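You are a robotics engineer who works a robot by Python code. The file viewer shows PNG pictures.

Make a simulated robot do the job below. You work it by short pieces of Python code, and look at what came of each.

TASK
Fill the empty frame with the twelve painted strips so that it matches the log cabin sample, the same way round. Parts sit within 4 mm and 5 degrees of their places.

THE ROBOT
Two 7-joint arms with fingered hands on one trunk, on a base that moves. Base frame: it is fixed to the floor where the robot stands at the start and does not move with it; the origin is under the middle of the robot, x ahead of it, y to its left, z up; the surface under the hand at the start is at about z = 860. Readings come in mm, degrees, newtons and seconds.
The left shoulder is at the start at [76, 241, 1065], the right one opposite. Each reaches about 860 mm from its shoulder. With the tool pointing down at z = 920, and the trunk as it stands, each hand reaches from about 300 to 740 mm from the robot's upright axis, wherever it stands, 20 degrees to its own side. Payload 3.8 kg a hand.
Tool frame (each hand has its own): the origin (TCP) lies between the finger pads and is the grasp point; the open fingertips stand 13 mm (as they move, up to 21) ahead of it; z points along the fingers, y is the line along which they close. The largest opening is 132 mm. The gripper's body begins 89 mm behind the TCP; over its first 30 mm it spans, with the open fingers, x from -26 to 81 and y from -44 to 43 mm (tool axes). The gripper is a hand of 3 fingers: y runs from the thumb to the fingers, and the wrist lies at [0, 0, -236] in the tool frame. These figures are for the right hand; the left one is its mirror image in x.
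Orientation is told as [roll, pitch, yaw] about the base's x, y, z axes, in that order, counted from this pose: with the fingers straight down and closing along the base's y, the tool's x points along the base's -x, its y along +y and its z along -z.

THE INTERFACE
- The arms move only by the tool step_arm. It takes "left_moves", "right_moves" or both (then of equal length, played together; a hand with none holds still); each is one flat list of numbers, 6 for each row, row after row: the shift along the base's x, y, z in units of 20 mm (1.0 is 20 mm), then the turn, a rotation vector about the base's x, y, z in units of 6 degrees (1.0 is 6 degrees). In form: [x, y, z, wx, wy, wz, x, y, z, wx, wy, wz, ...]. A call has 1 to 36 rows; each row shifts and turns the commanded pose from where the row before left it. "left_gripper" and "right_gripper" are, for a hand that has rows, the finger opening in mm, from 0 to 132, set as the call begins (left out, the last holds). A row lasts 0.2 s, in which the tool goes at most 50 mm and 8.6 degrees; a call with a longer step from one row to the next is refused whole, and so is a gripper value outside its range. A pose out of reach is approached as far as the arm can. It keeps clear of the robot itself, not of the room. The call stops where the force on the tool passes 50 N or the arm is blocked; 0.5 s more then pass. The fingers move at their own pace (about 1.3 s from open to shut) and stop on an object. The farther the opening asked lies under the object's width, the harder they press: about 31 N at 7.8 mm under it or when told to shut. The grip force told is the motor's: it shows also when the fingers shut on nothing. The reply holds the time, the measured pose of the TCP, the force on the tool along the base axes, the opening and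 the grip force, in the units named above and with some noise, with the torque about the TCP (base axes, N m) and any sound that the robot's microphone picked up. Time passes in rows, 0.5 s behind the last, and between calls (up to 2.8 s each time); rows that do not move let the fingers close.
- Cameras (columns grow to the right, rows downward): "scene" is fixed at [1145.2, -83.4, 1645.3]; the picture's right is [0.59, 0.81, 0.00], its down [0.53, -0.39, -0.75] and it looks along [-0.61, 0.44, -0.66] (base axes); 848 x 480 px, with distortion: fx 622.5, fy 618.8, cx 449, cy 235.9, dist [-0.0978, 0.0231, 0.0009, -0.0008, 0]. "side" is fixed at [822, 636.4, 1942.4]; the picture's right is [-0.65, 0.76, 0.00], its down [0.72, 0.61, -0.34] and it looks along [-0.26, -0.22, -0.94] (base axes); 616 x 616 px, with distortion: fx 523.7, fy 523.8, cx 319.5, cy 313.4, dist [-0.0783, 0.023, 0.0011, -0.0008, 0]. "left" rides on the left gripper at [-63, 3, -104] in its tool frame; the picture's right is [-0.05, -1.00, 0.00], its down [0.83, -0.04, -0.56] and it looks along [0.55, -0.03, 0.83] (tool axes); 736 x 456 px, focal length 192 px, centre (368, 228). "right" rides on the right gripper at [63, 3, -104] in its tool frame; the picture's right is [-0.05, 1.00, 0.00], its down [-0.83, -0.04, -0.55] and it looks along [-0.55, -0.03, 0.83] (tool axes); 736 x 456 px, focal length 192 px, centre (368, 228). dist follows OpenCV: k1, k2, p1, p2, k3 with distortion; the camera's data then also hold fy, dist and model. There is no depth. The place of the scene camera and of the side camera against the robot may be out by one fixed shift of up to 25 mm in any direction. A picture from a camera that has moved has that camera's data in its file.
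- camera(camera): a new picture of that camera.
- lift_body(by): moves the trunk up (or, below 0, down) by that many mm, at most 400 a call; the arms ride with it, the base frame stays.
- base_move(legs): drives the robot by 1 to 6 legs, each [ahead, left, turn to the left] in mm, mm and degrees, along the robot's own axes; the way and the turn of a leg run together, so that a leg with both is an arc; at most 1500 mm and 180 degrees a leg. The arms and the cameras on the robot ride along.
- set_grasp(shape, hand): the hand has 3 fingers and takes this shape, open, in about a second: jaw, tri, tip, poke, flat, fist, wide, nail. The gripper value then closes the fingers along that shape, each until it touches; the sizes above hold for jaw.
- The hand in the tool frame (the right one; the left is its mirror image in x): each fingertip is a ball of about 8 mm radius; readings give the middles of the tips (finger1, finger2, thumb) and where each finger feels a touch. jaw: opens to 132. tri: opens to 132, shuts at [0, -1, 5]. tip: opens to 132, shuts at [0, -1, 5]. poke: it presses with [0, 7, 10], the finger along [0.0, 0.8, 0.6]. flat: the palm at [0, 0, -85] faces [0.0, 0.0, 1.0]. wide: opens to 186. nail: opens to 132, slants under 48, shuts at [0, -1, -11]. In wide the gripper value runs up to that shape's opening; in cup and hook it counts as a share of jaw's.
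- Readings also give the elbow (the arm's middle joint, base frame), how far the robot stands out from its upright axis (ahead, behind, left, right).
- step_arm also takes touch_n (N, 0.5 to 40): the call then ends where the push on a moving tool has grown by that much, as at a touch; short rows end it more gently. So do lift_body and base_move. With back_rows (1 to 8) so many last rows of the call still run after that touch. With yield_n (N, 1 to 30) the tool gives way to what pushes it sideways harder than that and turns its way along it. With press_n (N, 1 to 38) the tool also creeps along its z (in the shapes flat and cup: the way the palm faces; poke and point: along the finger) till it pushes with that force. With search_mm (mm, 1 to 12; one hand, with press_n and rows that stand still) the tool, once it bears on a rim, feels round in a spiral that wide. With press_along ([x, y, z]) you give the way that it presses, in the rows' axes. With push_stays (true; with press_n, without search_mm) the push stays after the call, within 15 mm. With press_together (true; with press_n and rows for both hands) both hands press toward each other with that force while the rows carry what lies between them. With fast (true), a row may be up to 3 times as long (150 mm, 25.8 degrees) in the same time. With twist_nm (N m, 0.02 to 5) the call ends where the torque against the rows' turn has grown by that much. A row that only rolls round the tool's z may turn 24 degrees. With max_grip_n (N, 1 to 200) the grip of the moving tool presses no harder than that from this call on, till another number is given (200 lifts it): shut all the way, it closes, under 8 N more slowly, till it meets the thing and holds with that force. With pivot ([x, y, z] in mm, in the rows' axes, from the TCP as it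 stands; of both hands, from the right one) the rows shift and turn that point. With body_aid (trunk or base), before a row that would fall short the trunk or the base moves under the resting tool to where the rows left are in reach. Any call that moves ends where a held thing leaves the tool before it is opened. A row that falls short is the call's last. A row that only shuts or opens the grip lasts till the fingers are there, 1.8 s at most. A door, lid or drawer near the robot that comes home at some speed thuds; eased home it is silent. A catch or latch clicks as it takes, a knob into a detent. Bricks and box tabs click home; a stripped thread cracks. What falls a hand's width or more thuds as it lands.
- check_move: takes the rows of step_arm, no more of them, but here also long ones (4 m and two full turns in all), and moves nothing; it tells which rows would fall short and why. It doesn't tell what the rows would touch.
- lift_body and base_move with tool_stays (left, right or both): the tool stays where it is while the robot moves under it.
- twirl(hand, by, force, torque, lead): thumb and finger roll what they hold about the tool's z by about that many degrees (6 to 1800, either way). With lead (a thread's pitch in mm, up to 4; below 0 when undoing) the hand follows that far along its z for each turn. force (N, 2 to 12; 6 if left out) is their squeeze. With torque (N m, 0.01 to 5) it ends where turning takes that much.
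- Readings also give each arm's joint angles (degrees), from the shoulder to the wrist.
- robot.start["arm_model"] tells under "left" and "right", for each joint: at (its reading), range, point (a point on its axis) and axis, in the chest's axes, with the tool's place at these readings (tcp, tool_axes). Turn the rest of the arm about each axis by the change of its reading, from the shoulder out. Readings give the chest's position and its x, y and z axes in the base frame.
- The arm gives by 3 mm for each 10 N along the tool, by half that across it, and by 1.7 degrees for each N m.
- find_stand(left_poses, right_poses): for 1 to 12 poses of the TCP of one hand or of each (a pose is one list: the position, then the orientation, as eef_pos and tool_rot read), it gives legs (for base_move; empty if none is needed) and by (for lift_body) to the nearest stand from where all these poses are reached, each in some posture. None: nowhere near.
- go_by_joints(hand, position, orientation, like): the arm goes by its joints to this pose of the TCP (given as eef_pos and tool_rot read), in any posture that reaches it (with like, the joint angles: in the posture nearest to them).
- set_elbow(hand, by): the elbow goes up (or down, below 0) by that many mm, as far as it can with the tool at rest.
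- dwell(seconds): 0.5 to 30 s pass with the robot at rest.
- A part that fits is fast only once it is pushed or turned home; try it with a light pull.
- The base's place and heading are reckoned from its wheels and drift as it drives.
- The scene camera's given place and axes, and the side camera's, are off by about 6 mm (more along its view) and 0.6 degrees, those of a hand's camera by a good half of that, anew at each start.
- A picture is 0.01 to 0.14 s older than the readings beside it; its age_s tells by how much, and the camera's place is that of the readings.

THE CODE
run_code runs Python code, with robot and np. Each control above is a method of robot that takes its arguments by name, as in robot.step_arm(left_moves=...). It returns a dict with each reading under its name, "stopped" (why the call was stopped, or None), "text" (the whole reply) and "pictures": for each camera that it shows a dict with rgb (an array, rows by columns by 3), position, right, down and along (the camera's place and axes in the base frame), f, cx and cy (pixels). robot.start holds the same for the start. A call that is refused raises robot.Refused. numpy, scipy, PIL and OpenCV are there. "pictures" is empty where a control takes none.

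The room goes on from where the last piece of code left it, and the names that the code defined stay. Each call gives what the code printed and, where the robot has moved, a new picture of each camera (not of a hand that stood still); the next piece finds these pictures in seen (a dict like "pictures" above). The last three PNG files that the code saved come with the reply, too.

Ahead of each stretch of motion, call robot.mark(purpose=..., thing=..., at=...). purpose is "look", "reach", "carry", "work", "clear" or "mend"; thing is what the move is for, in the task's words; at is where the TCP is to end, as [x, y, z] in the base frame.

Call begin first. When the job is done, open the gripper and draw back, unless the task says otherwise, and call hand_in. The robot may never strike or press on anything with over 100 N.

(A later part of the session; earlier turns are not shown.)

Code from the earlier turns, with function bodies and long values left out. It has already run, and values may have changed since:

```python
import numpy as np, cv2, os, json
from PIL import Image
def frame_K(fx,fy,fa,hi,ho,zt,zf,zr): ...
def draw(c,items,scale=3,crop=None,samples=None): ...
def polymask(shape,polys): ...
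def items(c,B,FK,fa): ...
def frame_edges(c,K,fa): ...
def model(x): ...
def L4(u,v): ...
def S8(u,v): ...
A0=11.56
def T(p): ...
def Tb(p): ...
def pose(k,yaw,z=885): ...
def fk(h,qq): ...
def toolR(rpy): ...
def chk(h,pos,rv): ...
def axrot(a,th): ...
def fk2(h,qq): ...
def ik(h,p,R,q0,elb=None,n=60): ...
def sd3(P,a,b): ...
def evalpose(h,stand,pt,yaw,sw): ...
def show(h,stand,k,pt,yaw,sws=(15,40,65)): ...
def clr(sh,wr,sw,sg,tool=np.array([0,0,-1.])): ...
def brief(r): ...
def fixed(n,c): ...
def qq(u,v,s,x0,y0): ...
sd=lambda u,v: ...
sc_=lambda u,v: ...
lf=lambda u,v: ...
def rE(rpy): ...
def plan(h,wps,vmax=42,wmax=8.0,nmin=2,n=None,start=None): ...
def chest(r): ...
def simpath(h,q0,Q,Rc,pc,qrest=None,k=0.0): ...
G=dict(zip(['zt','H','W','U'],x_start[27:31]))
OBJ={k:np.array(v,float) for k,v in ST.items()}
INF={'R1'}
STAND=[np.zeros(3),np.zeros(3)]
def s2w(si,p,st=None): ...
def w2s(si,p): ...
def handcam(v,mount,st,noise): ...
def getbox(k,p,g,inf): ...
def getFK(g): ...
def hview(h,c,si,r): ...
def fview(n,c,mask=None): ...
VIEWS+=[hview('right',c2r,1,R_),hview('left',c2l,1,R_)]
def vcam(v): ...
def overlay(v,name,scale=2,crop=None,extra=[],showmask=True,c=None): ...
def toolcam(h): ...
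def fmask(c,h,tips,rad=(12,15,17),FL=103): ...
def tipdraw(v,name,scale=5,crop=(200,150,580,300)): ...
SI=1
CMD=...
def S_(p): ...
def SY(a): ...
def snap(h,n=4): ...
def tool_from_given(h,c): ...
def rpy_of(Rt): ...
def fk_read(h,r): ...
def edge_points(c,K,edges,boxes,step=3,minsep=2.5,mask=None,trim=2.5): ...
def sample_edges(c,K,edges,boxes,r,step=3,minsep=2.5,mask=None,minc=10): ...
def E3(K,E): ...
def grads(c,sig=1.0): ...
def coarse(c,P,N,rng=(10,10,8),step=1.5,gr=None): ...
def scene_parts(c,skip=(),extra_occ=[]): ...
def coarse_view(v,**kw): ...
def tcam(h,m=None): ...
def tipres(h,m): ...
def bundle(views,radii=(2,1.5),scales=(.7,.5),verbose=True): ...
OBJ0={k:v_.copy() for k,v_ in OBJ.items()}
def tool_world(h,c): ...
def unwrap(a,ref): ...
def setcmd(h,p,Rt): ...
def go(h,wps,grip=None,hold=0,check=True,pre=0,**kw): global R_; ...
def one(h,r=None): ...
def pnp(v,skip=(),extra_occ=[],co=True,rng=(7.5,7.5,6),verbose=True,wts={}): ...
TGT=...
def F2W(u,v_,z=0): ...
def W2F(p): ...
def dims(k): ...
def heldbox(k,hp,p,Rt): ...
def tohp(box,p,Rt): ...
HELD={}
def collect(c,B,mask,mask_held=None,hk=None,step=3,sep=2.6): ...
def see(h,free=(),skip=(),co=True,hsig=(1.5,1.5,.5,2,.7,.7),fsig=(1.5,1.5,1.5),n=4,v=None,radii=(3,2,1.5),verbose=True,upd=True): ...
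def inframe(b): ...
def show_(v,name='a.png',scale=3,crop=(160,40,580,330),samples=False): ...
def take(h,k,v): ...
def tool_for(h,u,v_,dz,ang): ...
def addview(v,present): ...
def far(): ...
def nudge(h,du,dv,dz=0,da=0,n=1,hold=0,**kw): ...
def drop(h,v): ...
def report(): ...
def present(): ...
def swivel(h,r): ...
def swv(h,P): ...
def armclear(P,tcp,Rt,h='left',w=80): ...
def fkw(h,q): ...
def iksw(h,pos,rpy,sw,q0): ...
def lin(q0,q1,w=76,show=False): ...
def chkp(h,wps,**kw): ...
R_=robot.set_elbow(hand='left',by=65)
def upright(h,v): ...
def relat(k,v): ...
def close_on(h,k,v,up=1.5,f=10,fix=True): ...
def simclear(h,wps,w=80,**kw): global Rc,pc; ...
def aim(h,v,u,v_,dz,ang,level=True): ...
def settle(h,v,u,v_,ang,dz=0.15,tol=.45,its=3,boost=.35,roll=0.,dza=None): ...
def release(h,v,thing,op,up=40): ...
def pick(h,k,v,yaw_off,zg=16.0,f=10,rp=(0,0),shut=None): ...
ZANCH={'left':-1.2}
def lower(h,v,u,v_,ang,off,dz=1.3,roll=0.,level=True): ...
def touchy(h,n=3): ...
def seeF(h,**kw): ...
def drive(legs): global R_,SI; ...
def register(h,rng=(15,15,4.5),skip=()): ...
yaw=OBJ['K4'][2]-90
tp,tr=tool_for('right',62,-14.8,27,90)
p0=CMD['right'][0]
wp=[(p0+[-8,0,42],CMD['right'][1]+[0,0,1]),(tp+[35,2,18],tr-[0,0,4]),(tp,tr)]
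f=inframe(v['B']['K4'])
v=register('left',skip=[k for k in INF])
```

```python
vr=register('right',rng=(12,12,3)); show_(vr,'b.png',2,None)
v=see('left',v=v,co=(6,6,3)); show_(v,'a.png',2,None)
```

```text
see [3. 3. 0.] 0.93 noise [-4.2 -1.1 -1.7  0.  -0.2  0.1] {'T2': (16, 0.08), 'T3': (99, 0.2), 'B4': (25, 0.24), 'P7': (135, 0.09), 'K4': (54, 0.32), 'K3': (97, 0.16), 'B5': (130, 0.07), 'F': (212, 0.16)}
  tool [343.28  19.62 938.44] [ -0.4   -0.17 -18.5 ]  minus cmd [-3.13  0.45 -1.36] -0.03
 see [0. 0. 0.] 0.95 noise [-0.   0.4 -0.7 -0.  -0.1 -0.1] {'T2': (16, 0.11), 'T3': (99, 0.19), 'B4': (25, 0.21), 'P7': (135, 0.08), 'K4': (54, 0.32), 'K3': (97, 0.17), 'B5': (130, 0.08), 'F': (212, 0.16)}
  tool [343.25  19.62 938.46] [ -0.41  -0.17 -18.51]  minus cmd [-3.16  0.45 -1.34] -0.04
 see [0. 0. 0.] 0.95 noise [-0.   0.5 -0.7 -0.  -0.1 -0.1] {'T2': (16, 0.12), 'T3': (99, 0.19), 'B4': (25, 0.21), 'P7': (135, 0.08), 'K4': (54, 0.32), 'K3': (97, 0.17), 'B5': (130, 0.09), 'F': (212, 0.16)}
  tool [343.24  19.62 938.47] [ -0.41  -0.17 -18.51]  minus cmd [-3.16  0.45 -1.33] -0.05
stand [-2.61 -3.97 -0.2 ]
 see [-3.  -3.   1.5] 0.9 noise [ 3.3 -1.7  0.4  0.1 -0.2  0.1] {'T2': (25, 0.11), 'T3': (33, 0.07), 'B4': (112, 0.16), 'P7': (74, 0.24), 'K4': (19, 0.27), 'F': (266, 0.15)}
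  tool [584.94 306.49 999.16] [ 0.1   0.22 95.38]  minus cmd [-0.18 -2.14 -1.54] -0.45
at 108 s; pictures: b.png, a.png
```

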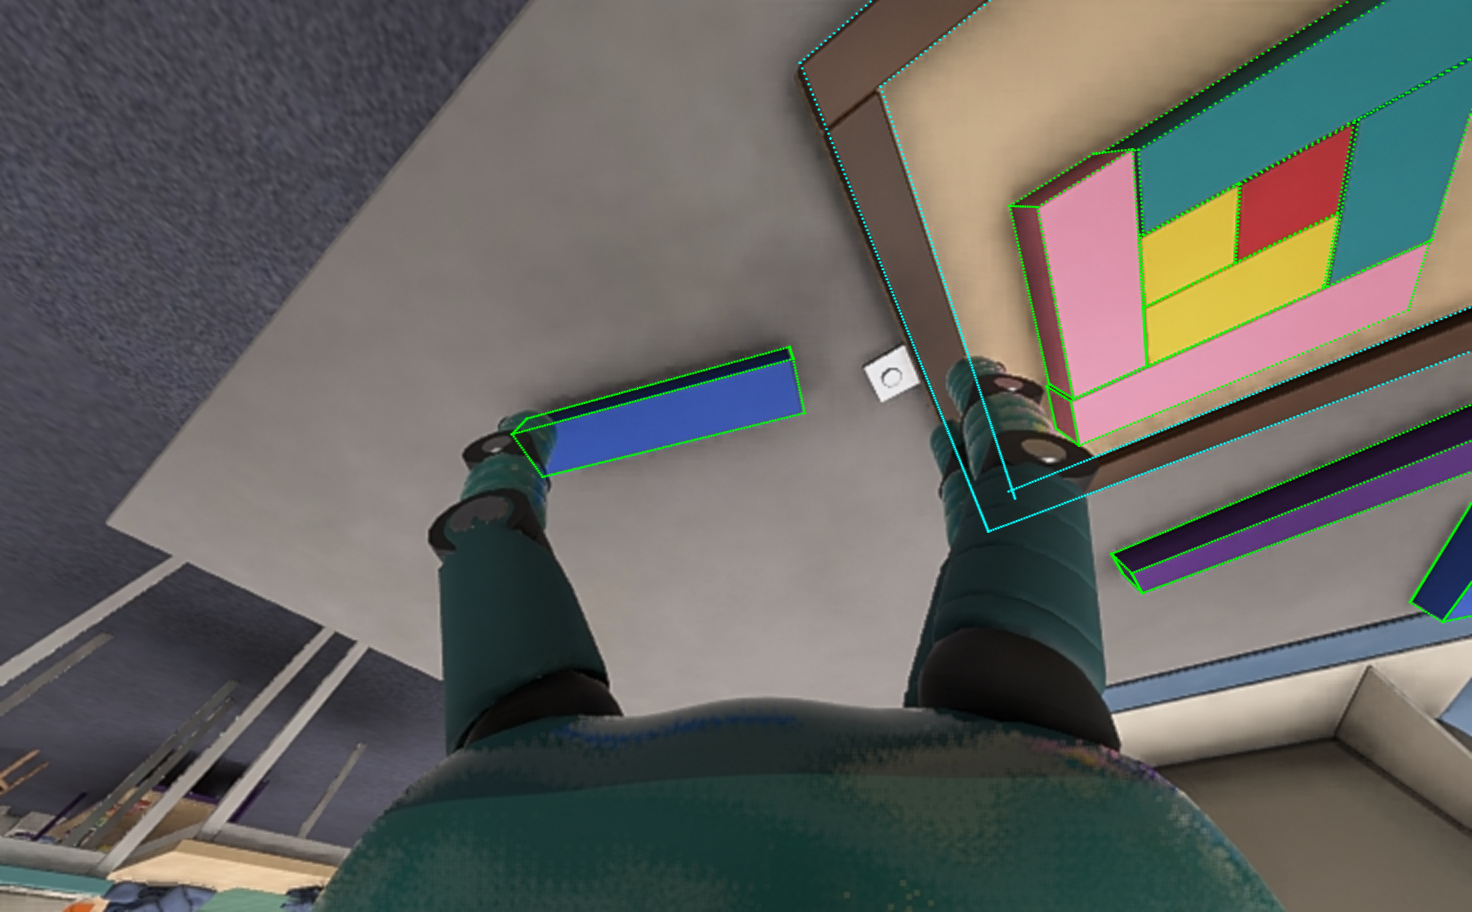

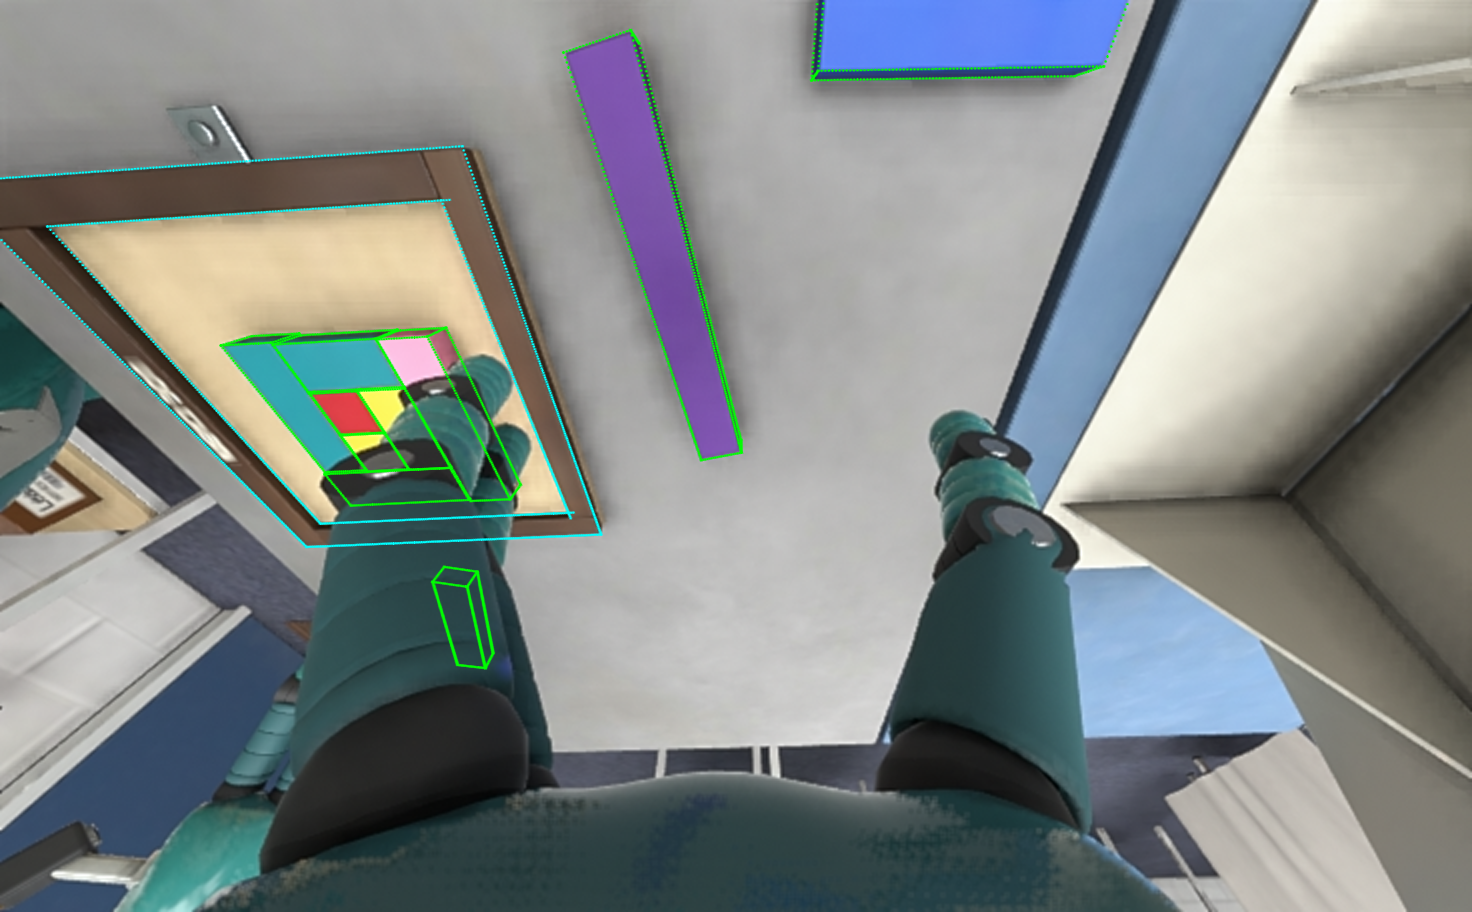

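```python
for k in INF:
    if k!='R1': OBJ0[k+'f']=OBJ[k].copy()
addview(vr,present()); addview(v,present())
VIEWS[-1]['only']=['B4','P7','F']; VIEWS[-2]['only']=['B5','P7','F']
for u in VIEWS:
    if u.get('only') and any(len(k)>2 for k in u['only']): u['only']=[k for k in u['only'] if len(k)<=2 and k!='R1']
bundle(VIEWS,radii=(1.5,),scales=(.5,))
v=see('left',v=v); upright('left',v)
tp=np.r_[OBJ['B4'][:2],920]; yaw=OBJ['B4'][2]+90; p0=CMD['left'][0]
wp=[(p0*.3+tp*.7+[0,0,12],[0,0,yaw]),(tp,[0,0,yaw])]
full=wp+[(tp-[0,0,45],[0,0,yaw])]
print(chkp('left',full)); assert simclear('left',full,w=132)>25
r=go('left',wp,grip=132); one('left')
v=see('left',free=['B4']); print('B4 in tool',relat('B4',v))
assert abs(relat('B4',v)[0])<5
v=pick('left','B4',v,90,f=7,zg=15.6); ZANCH['left']=HELD['left'][1][2]; show_(v,'b.png',4,(220,140,520,290))
upright('left',v); tool_for.rp=(0,0); tool_for.ref=101
tp,tr=tool_for('left',14.6,63,27,0); p0=CMD['left'][0]
wp=[(p0+[-8,-4,42],CMD['left'][1]),(tp+[30,20,18],tr),(tp,tr)]
assert simclear('left',wp,w=132)>25
robot.mark(purpose='carry',thing='short blue strip',at=[round(a) for a in S_(tp-[0,0,27])])
r=go('left',wp); one('left')
v=seeF('left'); show_(v,'a.png',4,(220,90,520,320))
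```

```text
1.5 8196 0.209 [860.37  16.94  29.04  29.93 355.04 219.45  11.49 105.56 124.82   8.58  15.46]
mount {'left': array([ 1.806, -0.547,  1.853, -0.671,  0.288,  0.258,  1.003]), 'right': array([-2.86 ,  2.848, -6.748, -0.409, -0.09 ,  0.191,  1.001])} 
stand [array([0., 0., 0.]), array([-0.49, -2.89,  0.06]), array([ 0.25, -2.27,  0.05]), array([-0.87, -2.73, -0.28])] tipres [-0.8  0.5  0.6  0.1]
[[0.2, -0.1, 0.1], [-0.5, 0.4, -0.4], [-0.2, 0.5, 0.1], [0.7, 0.1, 0.3], [0.2, 0.5, -0.8], [-0.9, -0.6, 0.0], [0.3, 0.3, -0.3], [-1.0, -0.0, -0.6], [1.0, 0.7, 0.5], [0.3, -0.6, 0.9], [-0.1, -0.3, 1.5], [0.3, 0.1, -0.3], [0.7, -0.8, -0.2], [0.3, 0.1, -0.7], [-0.8, -0.3, 0.5], [-0.1, -0.1, -0.3], [-0.0, 0.6, -0.8], [-0.9, -0.2, -0.6], [0.9, -0.8, 0.3]]
 see [ 0.  -1.5  1.5] 0.94 noise [ 0.9 -0.8  0.4  0.1 -0.1  0. ] {'T2': (24, 0.19), 'T3': (33, 0.05), 'B4': (112, 0.14), 'P7': (73, 0.12), 'K4': (18, 0.31), 'F': (265, 0.12)}
  tool [584.74 305.93 999.7 ] [ 0.06  0.23 95.46]  minus cmd [-0.38 -2.7  -1.  ] -0.38
every row is in reach
 sim: min clear [ 69 101 304 287 283] end q [  97.   37. -112.   41.  -56.   69.   31.] sw 38.5 err 0.0
t109.6 left [664.3, 443.6, 920.6] [0.2, 0.1, 99.4] F [0.0, -0.1, 0.4] w 131.6 g 0.1 tips [[-11.7, 73.1, 5.1], [11.7, 73.8, 4.4], [-0.6, -75.5, 4.3]] 
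     q [101.1, 40.1, -111.0, 43.2, -56.6, 73.3, 31.7] elb [385.9, 531.4, 1227.4] {}
 see [0. 0. 0.] 0.96 noise [ 0.3  0.3 -0.1 -0.  -0.  -0. ] {'T2': (29, 0.02), 'T3': (42, 0.16), 'B4': (156, 0.11), 'P7': (35, 0.18), 'K4': (35, 0.22), 'K3': (16, 0.16), 'F': (159, 0.34)}
  tool [663.59 438.4  921.02] [ 0.22  0.1  99.02]  minus cmd [0.53 0.05 1.02] -0.1
B4 in tool [ -0.11   0.46  43.71 -89.95  -0.22   0.1 ]
B4 in tool [ -0.57  -0.57  -2.23 -90.01   0.3   -0.3 ] over table 14.7
t112.1 left [662.8, 443.6, 876.2] [-0.3, -0.3, 99.3] F [-0.3, -0.3, -0.6] w 118.5 g 7.4 tips [[-11.4, 65.6, 6.0], [11.7, 66.0, 5.6], [-0.3, -67.3, 5.6]] 
     q [96.9, 37.7, -111.2, 41.4, -57.7, 69.5, 31.8] elb [391.0, 526.4, 1197.6] {'left_touch': [[-11.9, 60.2, 4.3], [13.0, 60.9, 4.6], [-0.2, -59.7, 2.2]]}
 see [0.  0.  1.5] 0.93 noise [-0.3 -1.1  1.1 -0.1  0.1 -0. ] {'T2': (14, 0.05), 'P7': (79, 0.17), 'K4': (45, 0.36), 'B4': (154, 0.19), 'F': (101, 0.25)}
  tool [662.17 437.5  874.99] [-0.29 -0.25 99.14]  minus cmd [-0.44 -0.4  -0.09] -0.03
  held [ -0.79   0.06  -2.11 -90.02   0.28  -0.27] | in frame [344.35 153.32  -8.8   -2.36  -0.01  -0.02]
 sim: min clear [ 78 105 201 218 163] end q [ 124.   42. -119.  122.  -78.   46.  108.] sw 44.4 err 0.0
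t114.8 left [356.9, 289.4, 909.0] [0.2, 0.0, 101.5] F [0.2, 0.4, -0.3] w 117.7 g 6.9 tips [[-11.4, 65.6, 6.0], [11.7, 66.0, 5.6], [-0.3, -67.3, 5.6]] 
     q [125.7, 40.4, -121.5, 121.7, -76.8, 44.0, 107.9] elb [352.7, 500.7, 1353.3] {'left_touch': [[-11.2, 59.9, 3.7], [11.5, 59.1, 4.6], [0.8, -60.4, 2.6]]}
 see [-1.5 -1.5  0. ] 0.87 noise [ 1.1 -0.7 -0.2  0.   0.  -0. ] {'T3': (16, 0.08), 'K4': (23, 0.14), 'K3': (3, 0.6), 'B4': (148, 0.23), 'F': (284, 0.09)}
  tool [355.88 284.65 908.71] [  0.09  -0.04 101.21]  minus cmd [-1.15  1.32 -2.08] -0.29
  held [ -0.44  -0.27  -2.07 -89.99   0.19  -0.03] | in frame [14.08 64.17 24.88 -0.26  0.28  0.02]
at 115 s; pictures: scene, left, side, b.png, a.png
```

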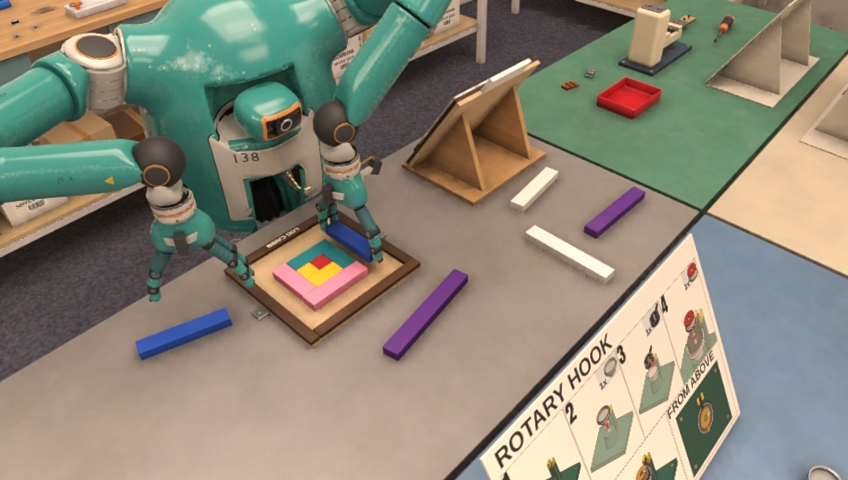

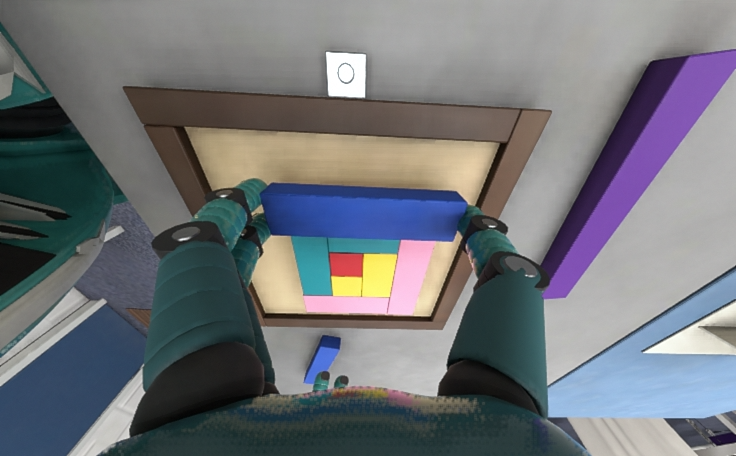

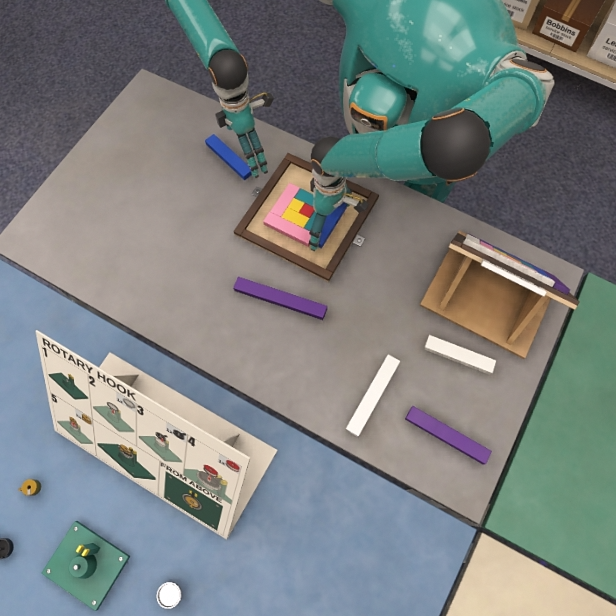

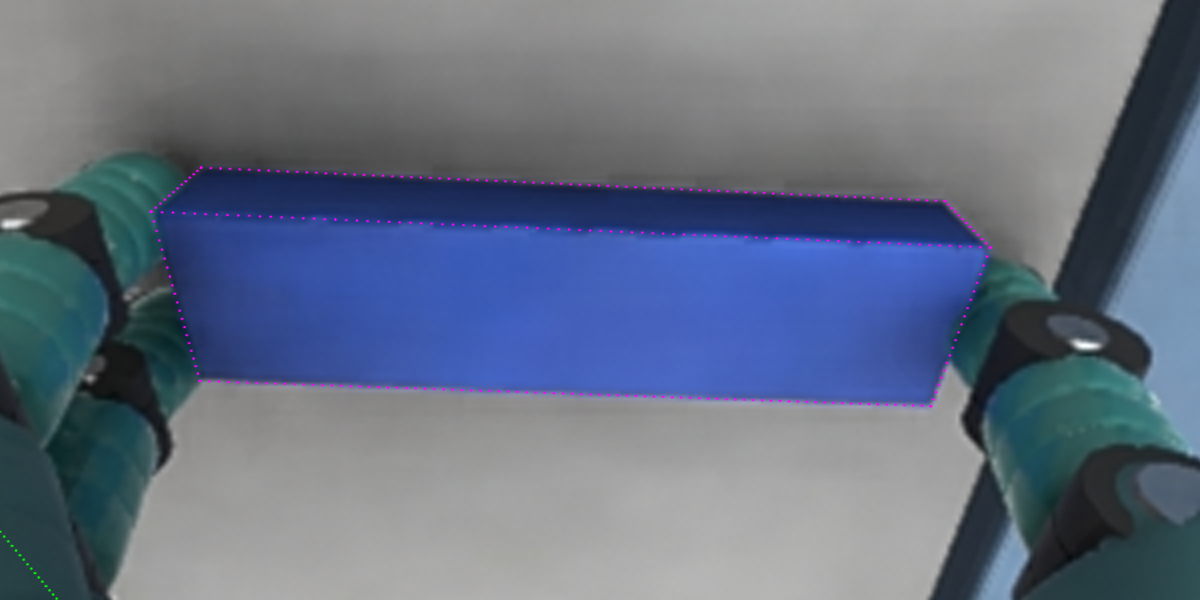

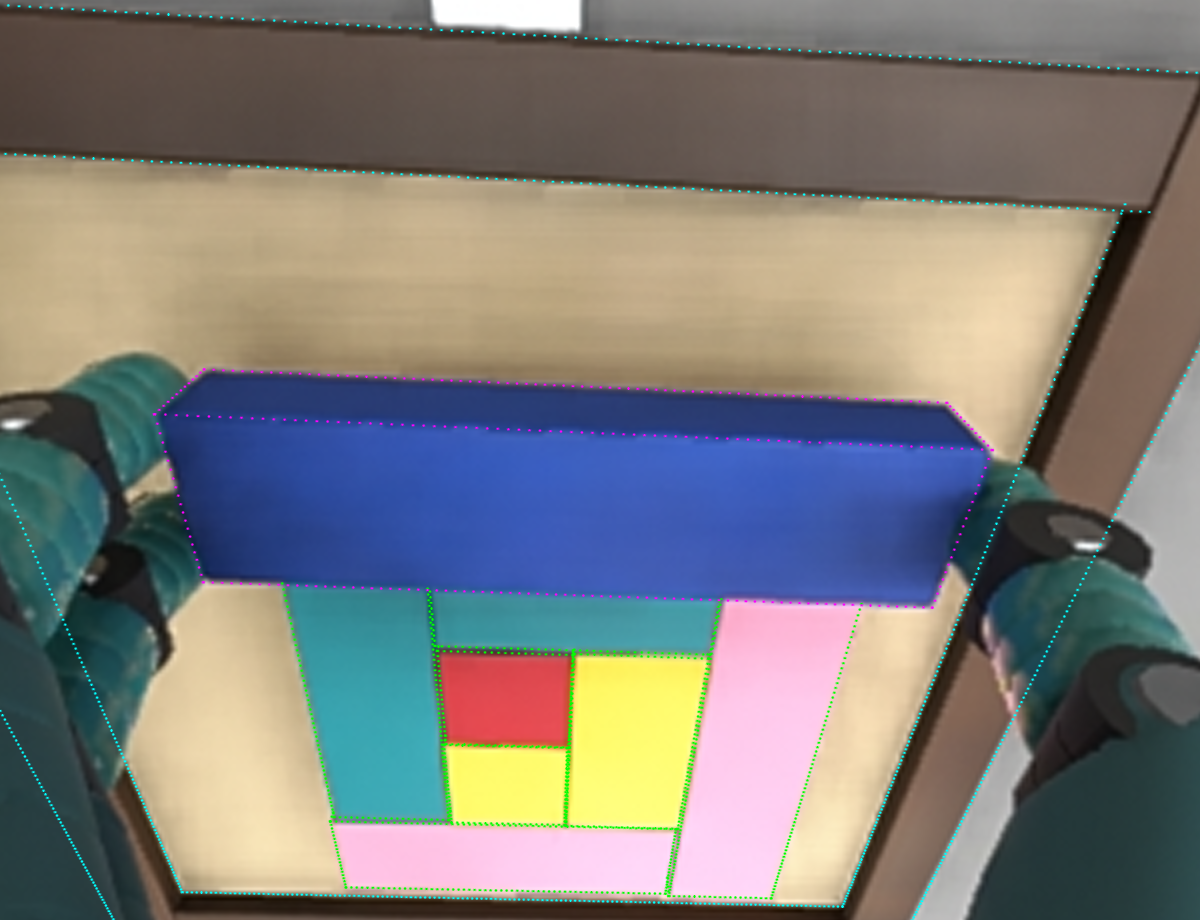

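```python
v=see('left',v=v,skip=far(),free=['T2','T3','K4','K3','Y2','Y1'],fsig=(.4,.4,.2),hsig=(1,.5,.15,1.5,.4,.1)); report()
v=lower('left',v,14.7,59.4,0,(0,2.8))
v=settle('left',v,14.7,59.3,0,tol=.55,its=1,boost=.6); show_(v,'a.png',4,(220,140,520,370))
```

```text
see [-1.5 -1.5  0. ] 0.87 noise [ 1.1 -0.7 -0.2  0.   0.  -0. ] {'T3': (16, 0.06), 'K4': (23, 0.13), 'K3': (3, 0.49), 'B4': (148, 0.23), 'F': (284, 0.09)}
  tool [355.86 284.65 908.72] [  0.08  -0.04 101.21]  minus cmd [-1.16  1.32 -2.07] -0.29
  held [ -0.42  -0.33  -2.03 -89.98   0.19  -0.05] | in frame [14.12 64.15 24.84 -0.26  0.27 -0.01]
   Y1 off u,v [-0.4   0.47] deg 0.27
   Y2 off u,v [-0.77  0.17] deg -0.24
   T2 off u,v [-0.47  0.38] deg 0.06
   T3 off u,v [-0.09  1.42] deg -0.09
   K3 off u,v [-1.17  0.7 ] deg 0.23
   K4 off u,v [-1.   -0.17] deg -0.02
   R1 off u,v [-0.   -0.12] deg 0.1
t116.2 left [359.6, 285.3, 886.9] [0.1, 0.0, 102.1] F [0.1, 0.2, 0.3] w 117.7 g 6.8 tips [[-11.4, 65.6, 6.0], [11.7, 66.0, 5.6], [-0.3, -67.3, 5.6]] 
     q [123.2, 37.9, -122.6, 120.0, -79.6, 42.2, 110.2] elb [359.0, 492.0, 1339.5] {'left_touch': [[-12.0, 59.8, 4.3], [11.4, 59.8, 4.6], [-0.7, -60.4, 2.1]]}
 see [ 0.  -1.5  1.5] 0.83 noise [ 0.9 -1.1  0.6  0.1 -0.   0.1] {'T3': (4, 0.24), 'K4': (35, 0.22), 'B4': (138, 0.22), 'F': (252, 0.12)}
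  tool [357.89 281.53 886.49] [  0.08  -0.01 101.74]  minus cmd [ 1.07 -1.32  1.32] 0.27
  held [ -0.4   -0.31  -2.11 -89.99   0.21  -0.02] | in frame [15.46 60.67  2.7   0.27  0.29 -0.01]
  nudge [-1.36 -1.97 -2.55] -0.27
   F [0.9, 0.0, 0.4] None
 see [ 0.  -1.5  1.5] 0.88 noise [ 0.5 -1.4 -0.   0.1 -0.  -0. ] {'T3': (5, 0.29), 'K4': (36, 0.29), 'K3': (25, 0.57), 'B4': (118, 0.21), 'F': (239, 0.18)}
  tool [356.49 279.61 883.91] [  0.04  -0.18 101.7 ]  minus cmd [-0.46  0.29 -0.03] 0.22
  held [ -0.47  -0.43  -2.11 -90.03   0.22  -0.02] | in frame [13.83 59.14  0.12  0.18  0.26  0.16]
at 117 s; pictures: scene, left, side, a.png
```

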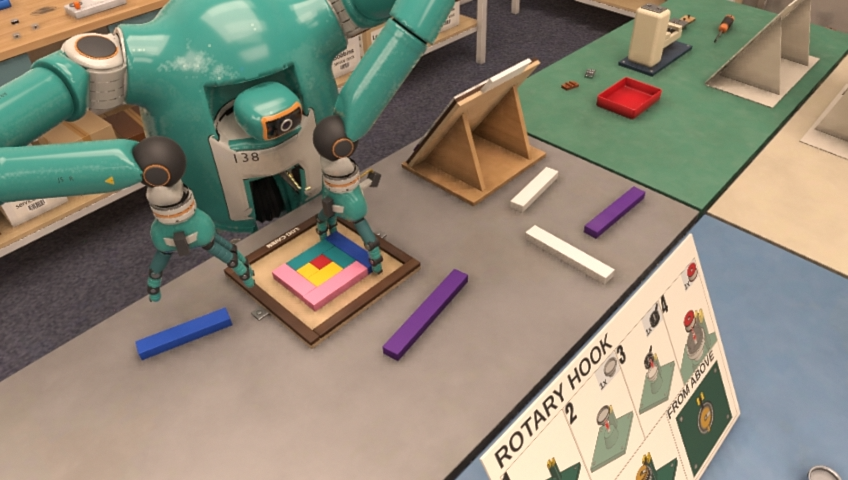

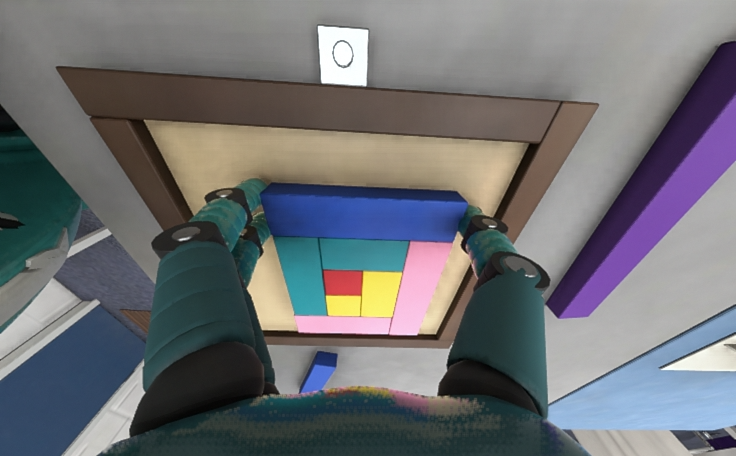

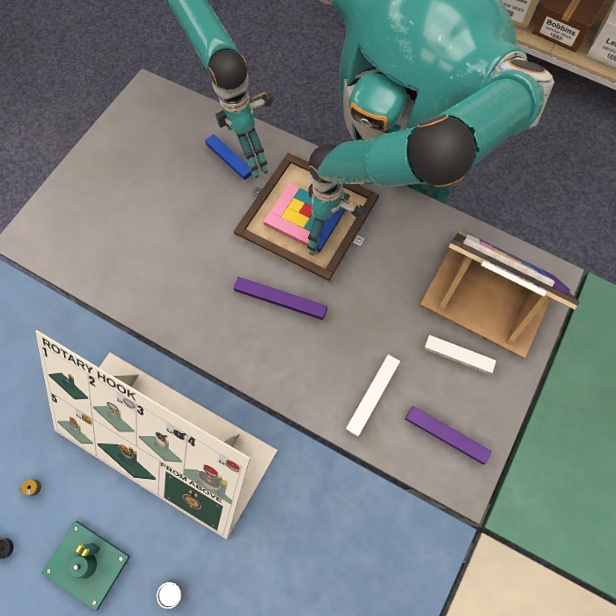

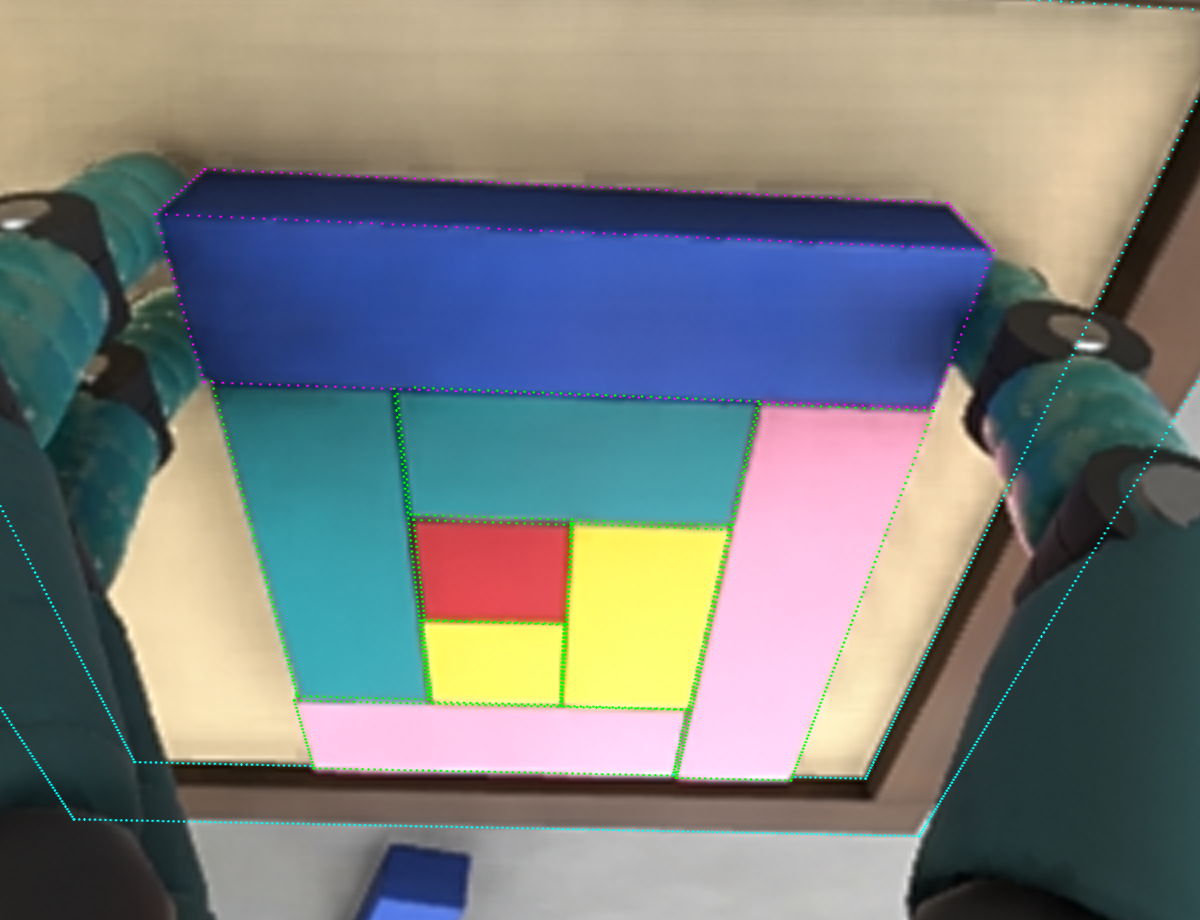

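```python
v=release('left',v,'short blue strip',132,up=42)
v=see('left',v=v,skip=far(),free=['B4','T2','T3','K4','K3'],fsig=(.6,.6,.3)); report(); upright('left',v)
def side_pose(k,yaw,roll,zg):
    """TCP such that the middle between the fingertips is over the strip's middle"""
    Rt=toolR([roll,0,yaw]); return np.r_[OBJ[k][:2],G['zt']+zg]-Rt@[0,0,4.6]-[0,0,4.6],np.array([roll,0,yaw])
p0=CMD['left'][0]
for roll in(2,7):
    tp,tr=side_pose('W5',OBJ['W5'][2],roll,18)
    wp=[(Tb([545,390,965]),[roll/2,0,104]),(tp+Tb([12,-45,62]),tr),(tp+[0,0,42],tr)]
    print(roll,chkp('left',wp+[(tp,tr)])); simclear('left',wp,w=60); simclear('left',wp+[(tp,tr)],w=60)
print(swivel('left',R_))
```

```text
t119.3 left [357.8, 283.8, 927.0] [0.1, 0.0, 102.0] F [0.3, -0.1, 0.6] w 132.0 g 0.0 tips [[-12.1, 74.1, 4.5], [12.2, 73.8, 4.8], [0.3, -74.4, 3.8]] 
     q [126.8, 41.7, -119.3, 121.5, -73.9, 46.4, 106.6] elb [348.8, 507.5, 1360.4] {}
 see [-1.5  0.   0. ] 0.95 noise [ 1.4  0.1  0.3  0.  -0.  -0. ] {'T3': (21, 0.24), 'B4': (109, 0.12), 'K4': (34, 0.14), 'K3': (27, 0.5), 'F': (332, 0.09)}
  tool [356.87 279.96 926.55] [  0.13   0.01 101.74]  minus cmd [0.39 0.35 0.64] 0.04
   Y1 off u,v [-0.4   0.47] deg 0.27
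   Y2 off u,v [-0.77  0.17] deg -0.24
   T2 off u,v [-0.47  0.38] deg 0.06
   T3 off u,v [-0.09  1.42] deg -0.09
   K3 off u,v [-1.17  0.7 ] deg 0.23
   K4 off u,v [-1.   -0.17] deg -0.02
   B4 off u,v [-1.48 -0.78] deg 0.28
   R1 off u,v [-0.   -0.12] deg 0.1
 see [-1.5  0.   0. ] 0.95 noise [ 1.4  0.1  0.2  0.   0.  -0. ] {'T3': (21, 0.11), 'B4': (109, 0.13), 'K4': (34, 0.12), 'K3': (27, 0.21), 'F': (332, 0.09)}
  tool [356.82 279.96 926.58] [  0.11   0.02 101.73]  minus cmd [-0.06 -0.    0.03] -0.0
   Y1 off u,v [-0.4   0.47] deg 0.27
   Y2 off u,v [-0.77  0.17] deg -0.24
   T2 off u,v [-0.47  0.38] deg 0.06
   T3 off u,v [-0.35  1.42] deg -0.01
   K3 off u,v [-0.93  0.07] deg 0.26
   K4 off u,v [-0.91 -0.31] deg -0.1
   B4 off u,v [-1.52 -0.79] deg 0.28
   R1 off u,v [-0.   -0.12] deg 0.1
2 every row is in reach
 sim: min clear [167  45  42  73  79] end q [ 122.  103. -136.  109.  -78.   63.   42.] sw 29.7 err 0.0
 sim: min clear [165  21  43  73  79] end q [ 116.   99. -139.  108.  -78.   54.   43.] sw 37.3 err 0.0
7 every row is in reach
 sim: min clear [164  55  58  79  87] end q [ 118.  100. -134.  105.  -71.   66.   38.] sw 32.1 err 0.0
 sim: min clear [155  33  59  79  87] end q [ 112.   96. -136.  103.  -70.   57.   37.] sw 38.8 err 0.0
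45.4
at 119 s; pictures: scene, left, side
```

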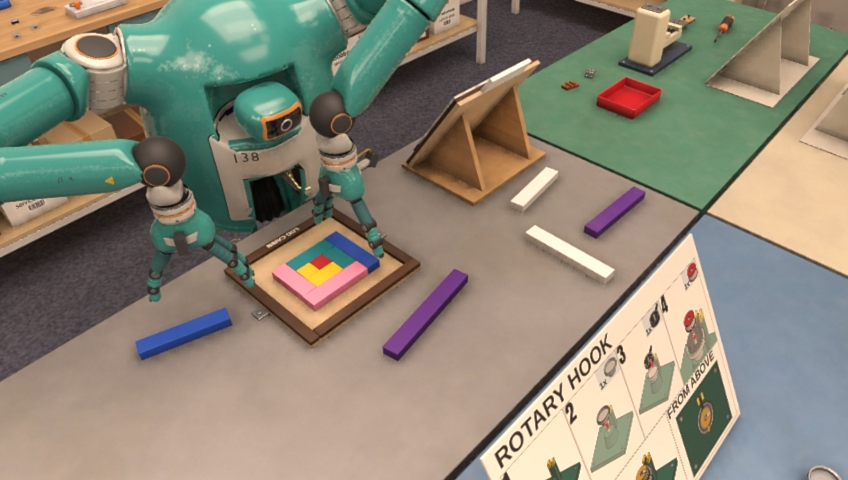

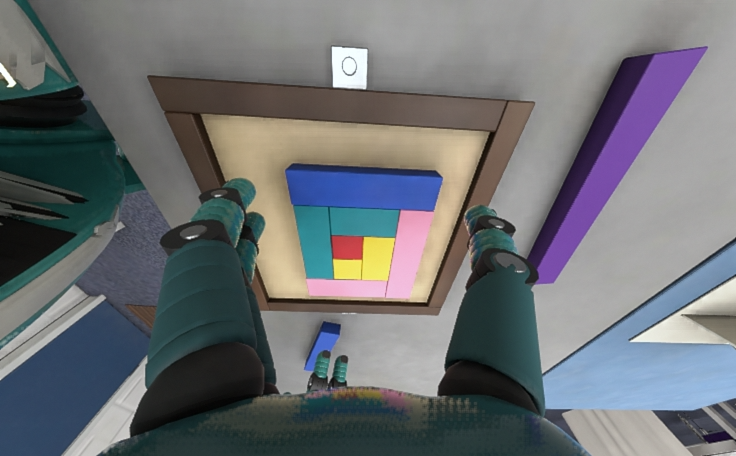

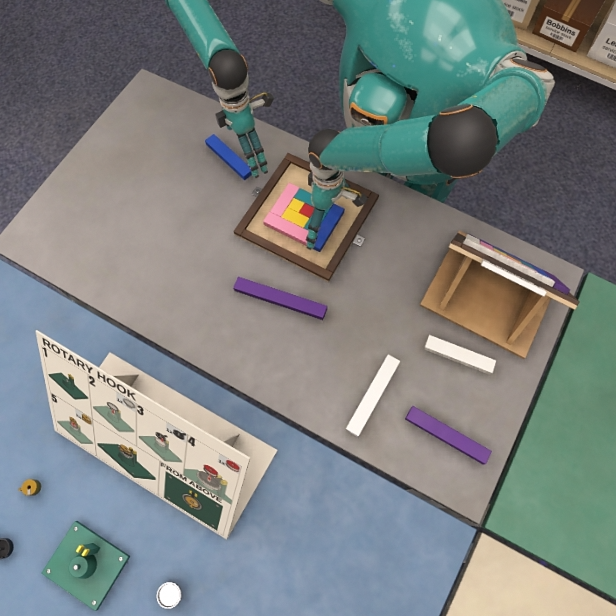

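```python
for k in OBJ: print(k,OBJ[k].round(1),k in INF, dims(k), TGT.get(k))
print(G); print(CMD); print(STAND,SI); print(ZANCH)
print(R_['text'])
for c in ['scene','side']:
    r=robot.camera(camera=c); im=r['pictures'][c]['rgb']
    Image.fromarray(cv2.resize(im,None,fx=1.8,fy=1.8,interpolation=cv2.INTER_CUBIC)).save(c+'.png')
```

```text
P6 [555.  766.1  99.6] False (np.float64(178.71555395136895), np.float64(29.0427518462108), np.float64(16.944334867006834)) (0.5, 3, 0)
Y2 [386.6 210.7 101.2] True (np.float64(58.97731226724243), np.float64(29.0427518462108), np.float64(16.944334867006834)) (1, -0.5, 90)
W5 [402.9 686.8 108. ] False (np.float64(148.78099353033733), np.float64(29.0427518462108), np.float64(16.944334867006834)) (0, -3, 0)
W6 [587.8 600.4   9.7] False (np.float64(178.71555395136895), np.float64(29.0427518462108), np.float64(16.944334867006834)) (3, -0.5, 90)
T2 [363.2 252.   11.5] True (np.float64(58.97731226724243), np.float64(29.0427518462108), np.float64(16.944334867006834)) (0.5, 1, 0)
T3 [325.1 214.8 -78.5] True (np.float64(88.91187268827406), np.float64(29.0427518462108), np.float64(16.944334867006834)) (-1, 0, 90)
B4 [356.5 280.   11.8] True (np.float64(118.8464331093057), np.float64(29.0427518462108), np.float64(16.944334867006834)) (0.5, 2, 0)
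P7 [553. 312. 111.] False (np.float64(208.6501143724006), np.float64(29.0427518462108), np.float64(16.944334867006834)) (-3, 0, 90)
K4 [415.9 216.2 101.4] True (np.float64(118.8464331093057), np.float64(29.0427518462108), np.float64(16.944334867006834)) (2, -0.5, 90)
Y1 [360.5 190.5  11.8] True (np.float64(29.0427518462108), np.float64(29.0427518462108), np.float64(16.944334867006834)) (0, -1, 0)
K3 [366.  160.7  11.7] True (np.float64(88.91187268827406), np.float64(29.0427518462108), np.float64(16.944334867006834)) (0, -2, 0)
B5 [356.6 -34.5  84.2] False (np.float64(148.78099353033733), np.float64(29.0427518462108), np.float64(16.944334867006834)) (-2, 0, 90)
R1 [355.1 219.3  11.6] True (np.float64(29.0427518462108), np.float64(29.0427518462108), np.float64(16.944334867006834)) (0, 0, 0)
{'zt': np.float64(860.3746582335723), 'H': np.float64(16.944334867006834), 'W': np.float64(29.0427518462108), 'U': np.float64(29.934560421031634), 'fx': np.float64(355.0403071020014), 'fy': np.float64(219.44501626520932), 'fa': np.float64(11.485350050234727), 'hi': np.float64(105.55580270088511), 'ho': np.float64(124.82061479832561), 'df': np.float64(8.581925418048245), 'dr': np.float64(15.456091106765257)}
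{'left': [array([356.81808082, 279.95696346, 926.57941257]), array([  0.11344516,   0.01882217, 101.73295394])], 'right': [array([346.40896795,  19.17373552, 939.8       ]), array([ -0.3       ,  -0.1       , -18.46274864])]}
[array([0., 0., 0.]), array([-0.48773379, -2.88981443,  0.06237772]), array([ 0.24990259, -2.27366435,  0.05289635]), array([-0.8704327 , -2.73402971, -0.27500405])] 3
{'left': np.float64(-2.1102093291018464), 'right': np.float64(-1.5685469497181386)}
time: 119.3
left_eef_pos: [357.8, 283.8, 927.0]
left_tool_rot: [0.1, 0.0, 102.0]
left_ft_force: [0.3, -0.1, 0.6]
left_torque: [0.01, -0.02, -0.02]
left_width: 132.0
left_grasp_force: 0.0
left_shape: jaw
left_fingertips: [[-12.1, 74.1, 4.5], [12.2, 73.8, 4.8], [0.3, -74.4, 3.8]]
left_joint angles: [126.8, 41.7, -119.3, 121.5, -73.9, 46.4, 106.6]
left_elbow: [348.8, 507.5, 1360.4]
right_eef_pos: [346.0, 21.3, 939.7]
right_tool_rot: [-0.3, 0.0, -18.5]
right_ft_force: [0.0, -0.5, 0.6]
right_torque: [0.02, -0.01, 0.01]
right_width: 130.7
right_grasp_force: 0.1
right_shape: jaw
right_fingertips: [[12.5, 73.9, 6.2], [-12.1, 73.9, 6.5], [-0.1, -75.2, 4.0]]
right_joint angles: [81.1, 69.5, -70.8, 127.5, 89.4, -84.5, -1.8]
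right_elbow: [214.6, -244.4, 1204.6]
left joints allow a turn about the tool's z of: [280.0, -110.0]
trunk travel left (down, up): [-477.0, 5.0]
robot x, y, heading: [14.2, 248.1, -6.0]
stands out: [422.0, 280.0, 360.0, 539.0]
chest position: [1.5, 252.4, 1179.6]
chest axes: [[0.9841, -0.1012, -0.1457], [0.1023, 0.9948, 0.0], [0.1449, -0.0149, 0.9893]]
at 119 s; pictures: scene.png, side.png
```

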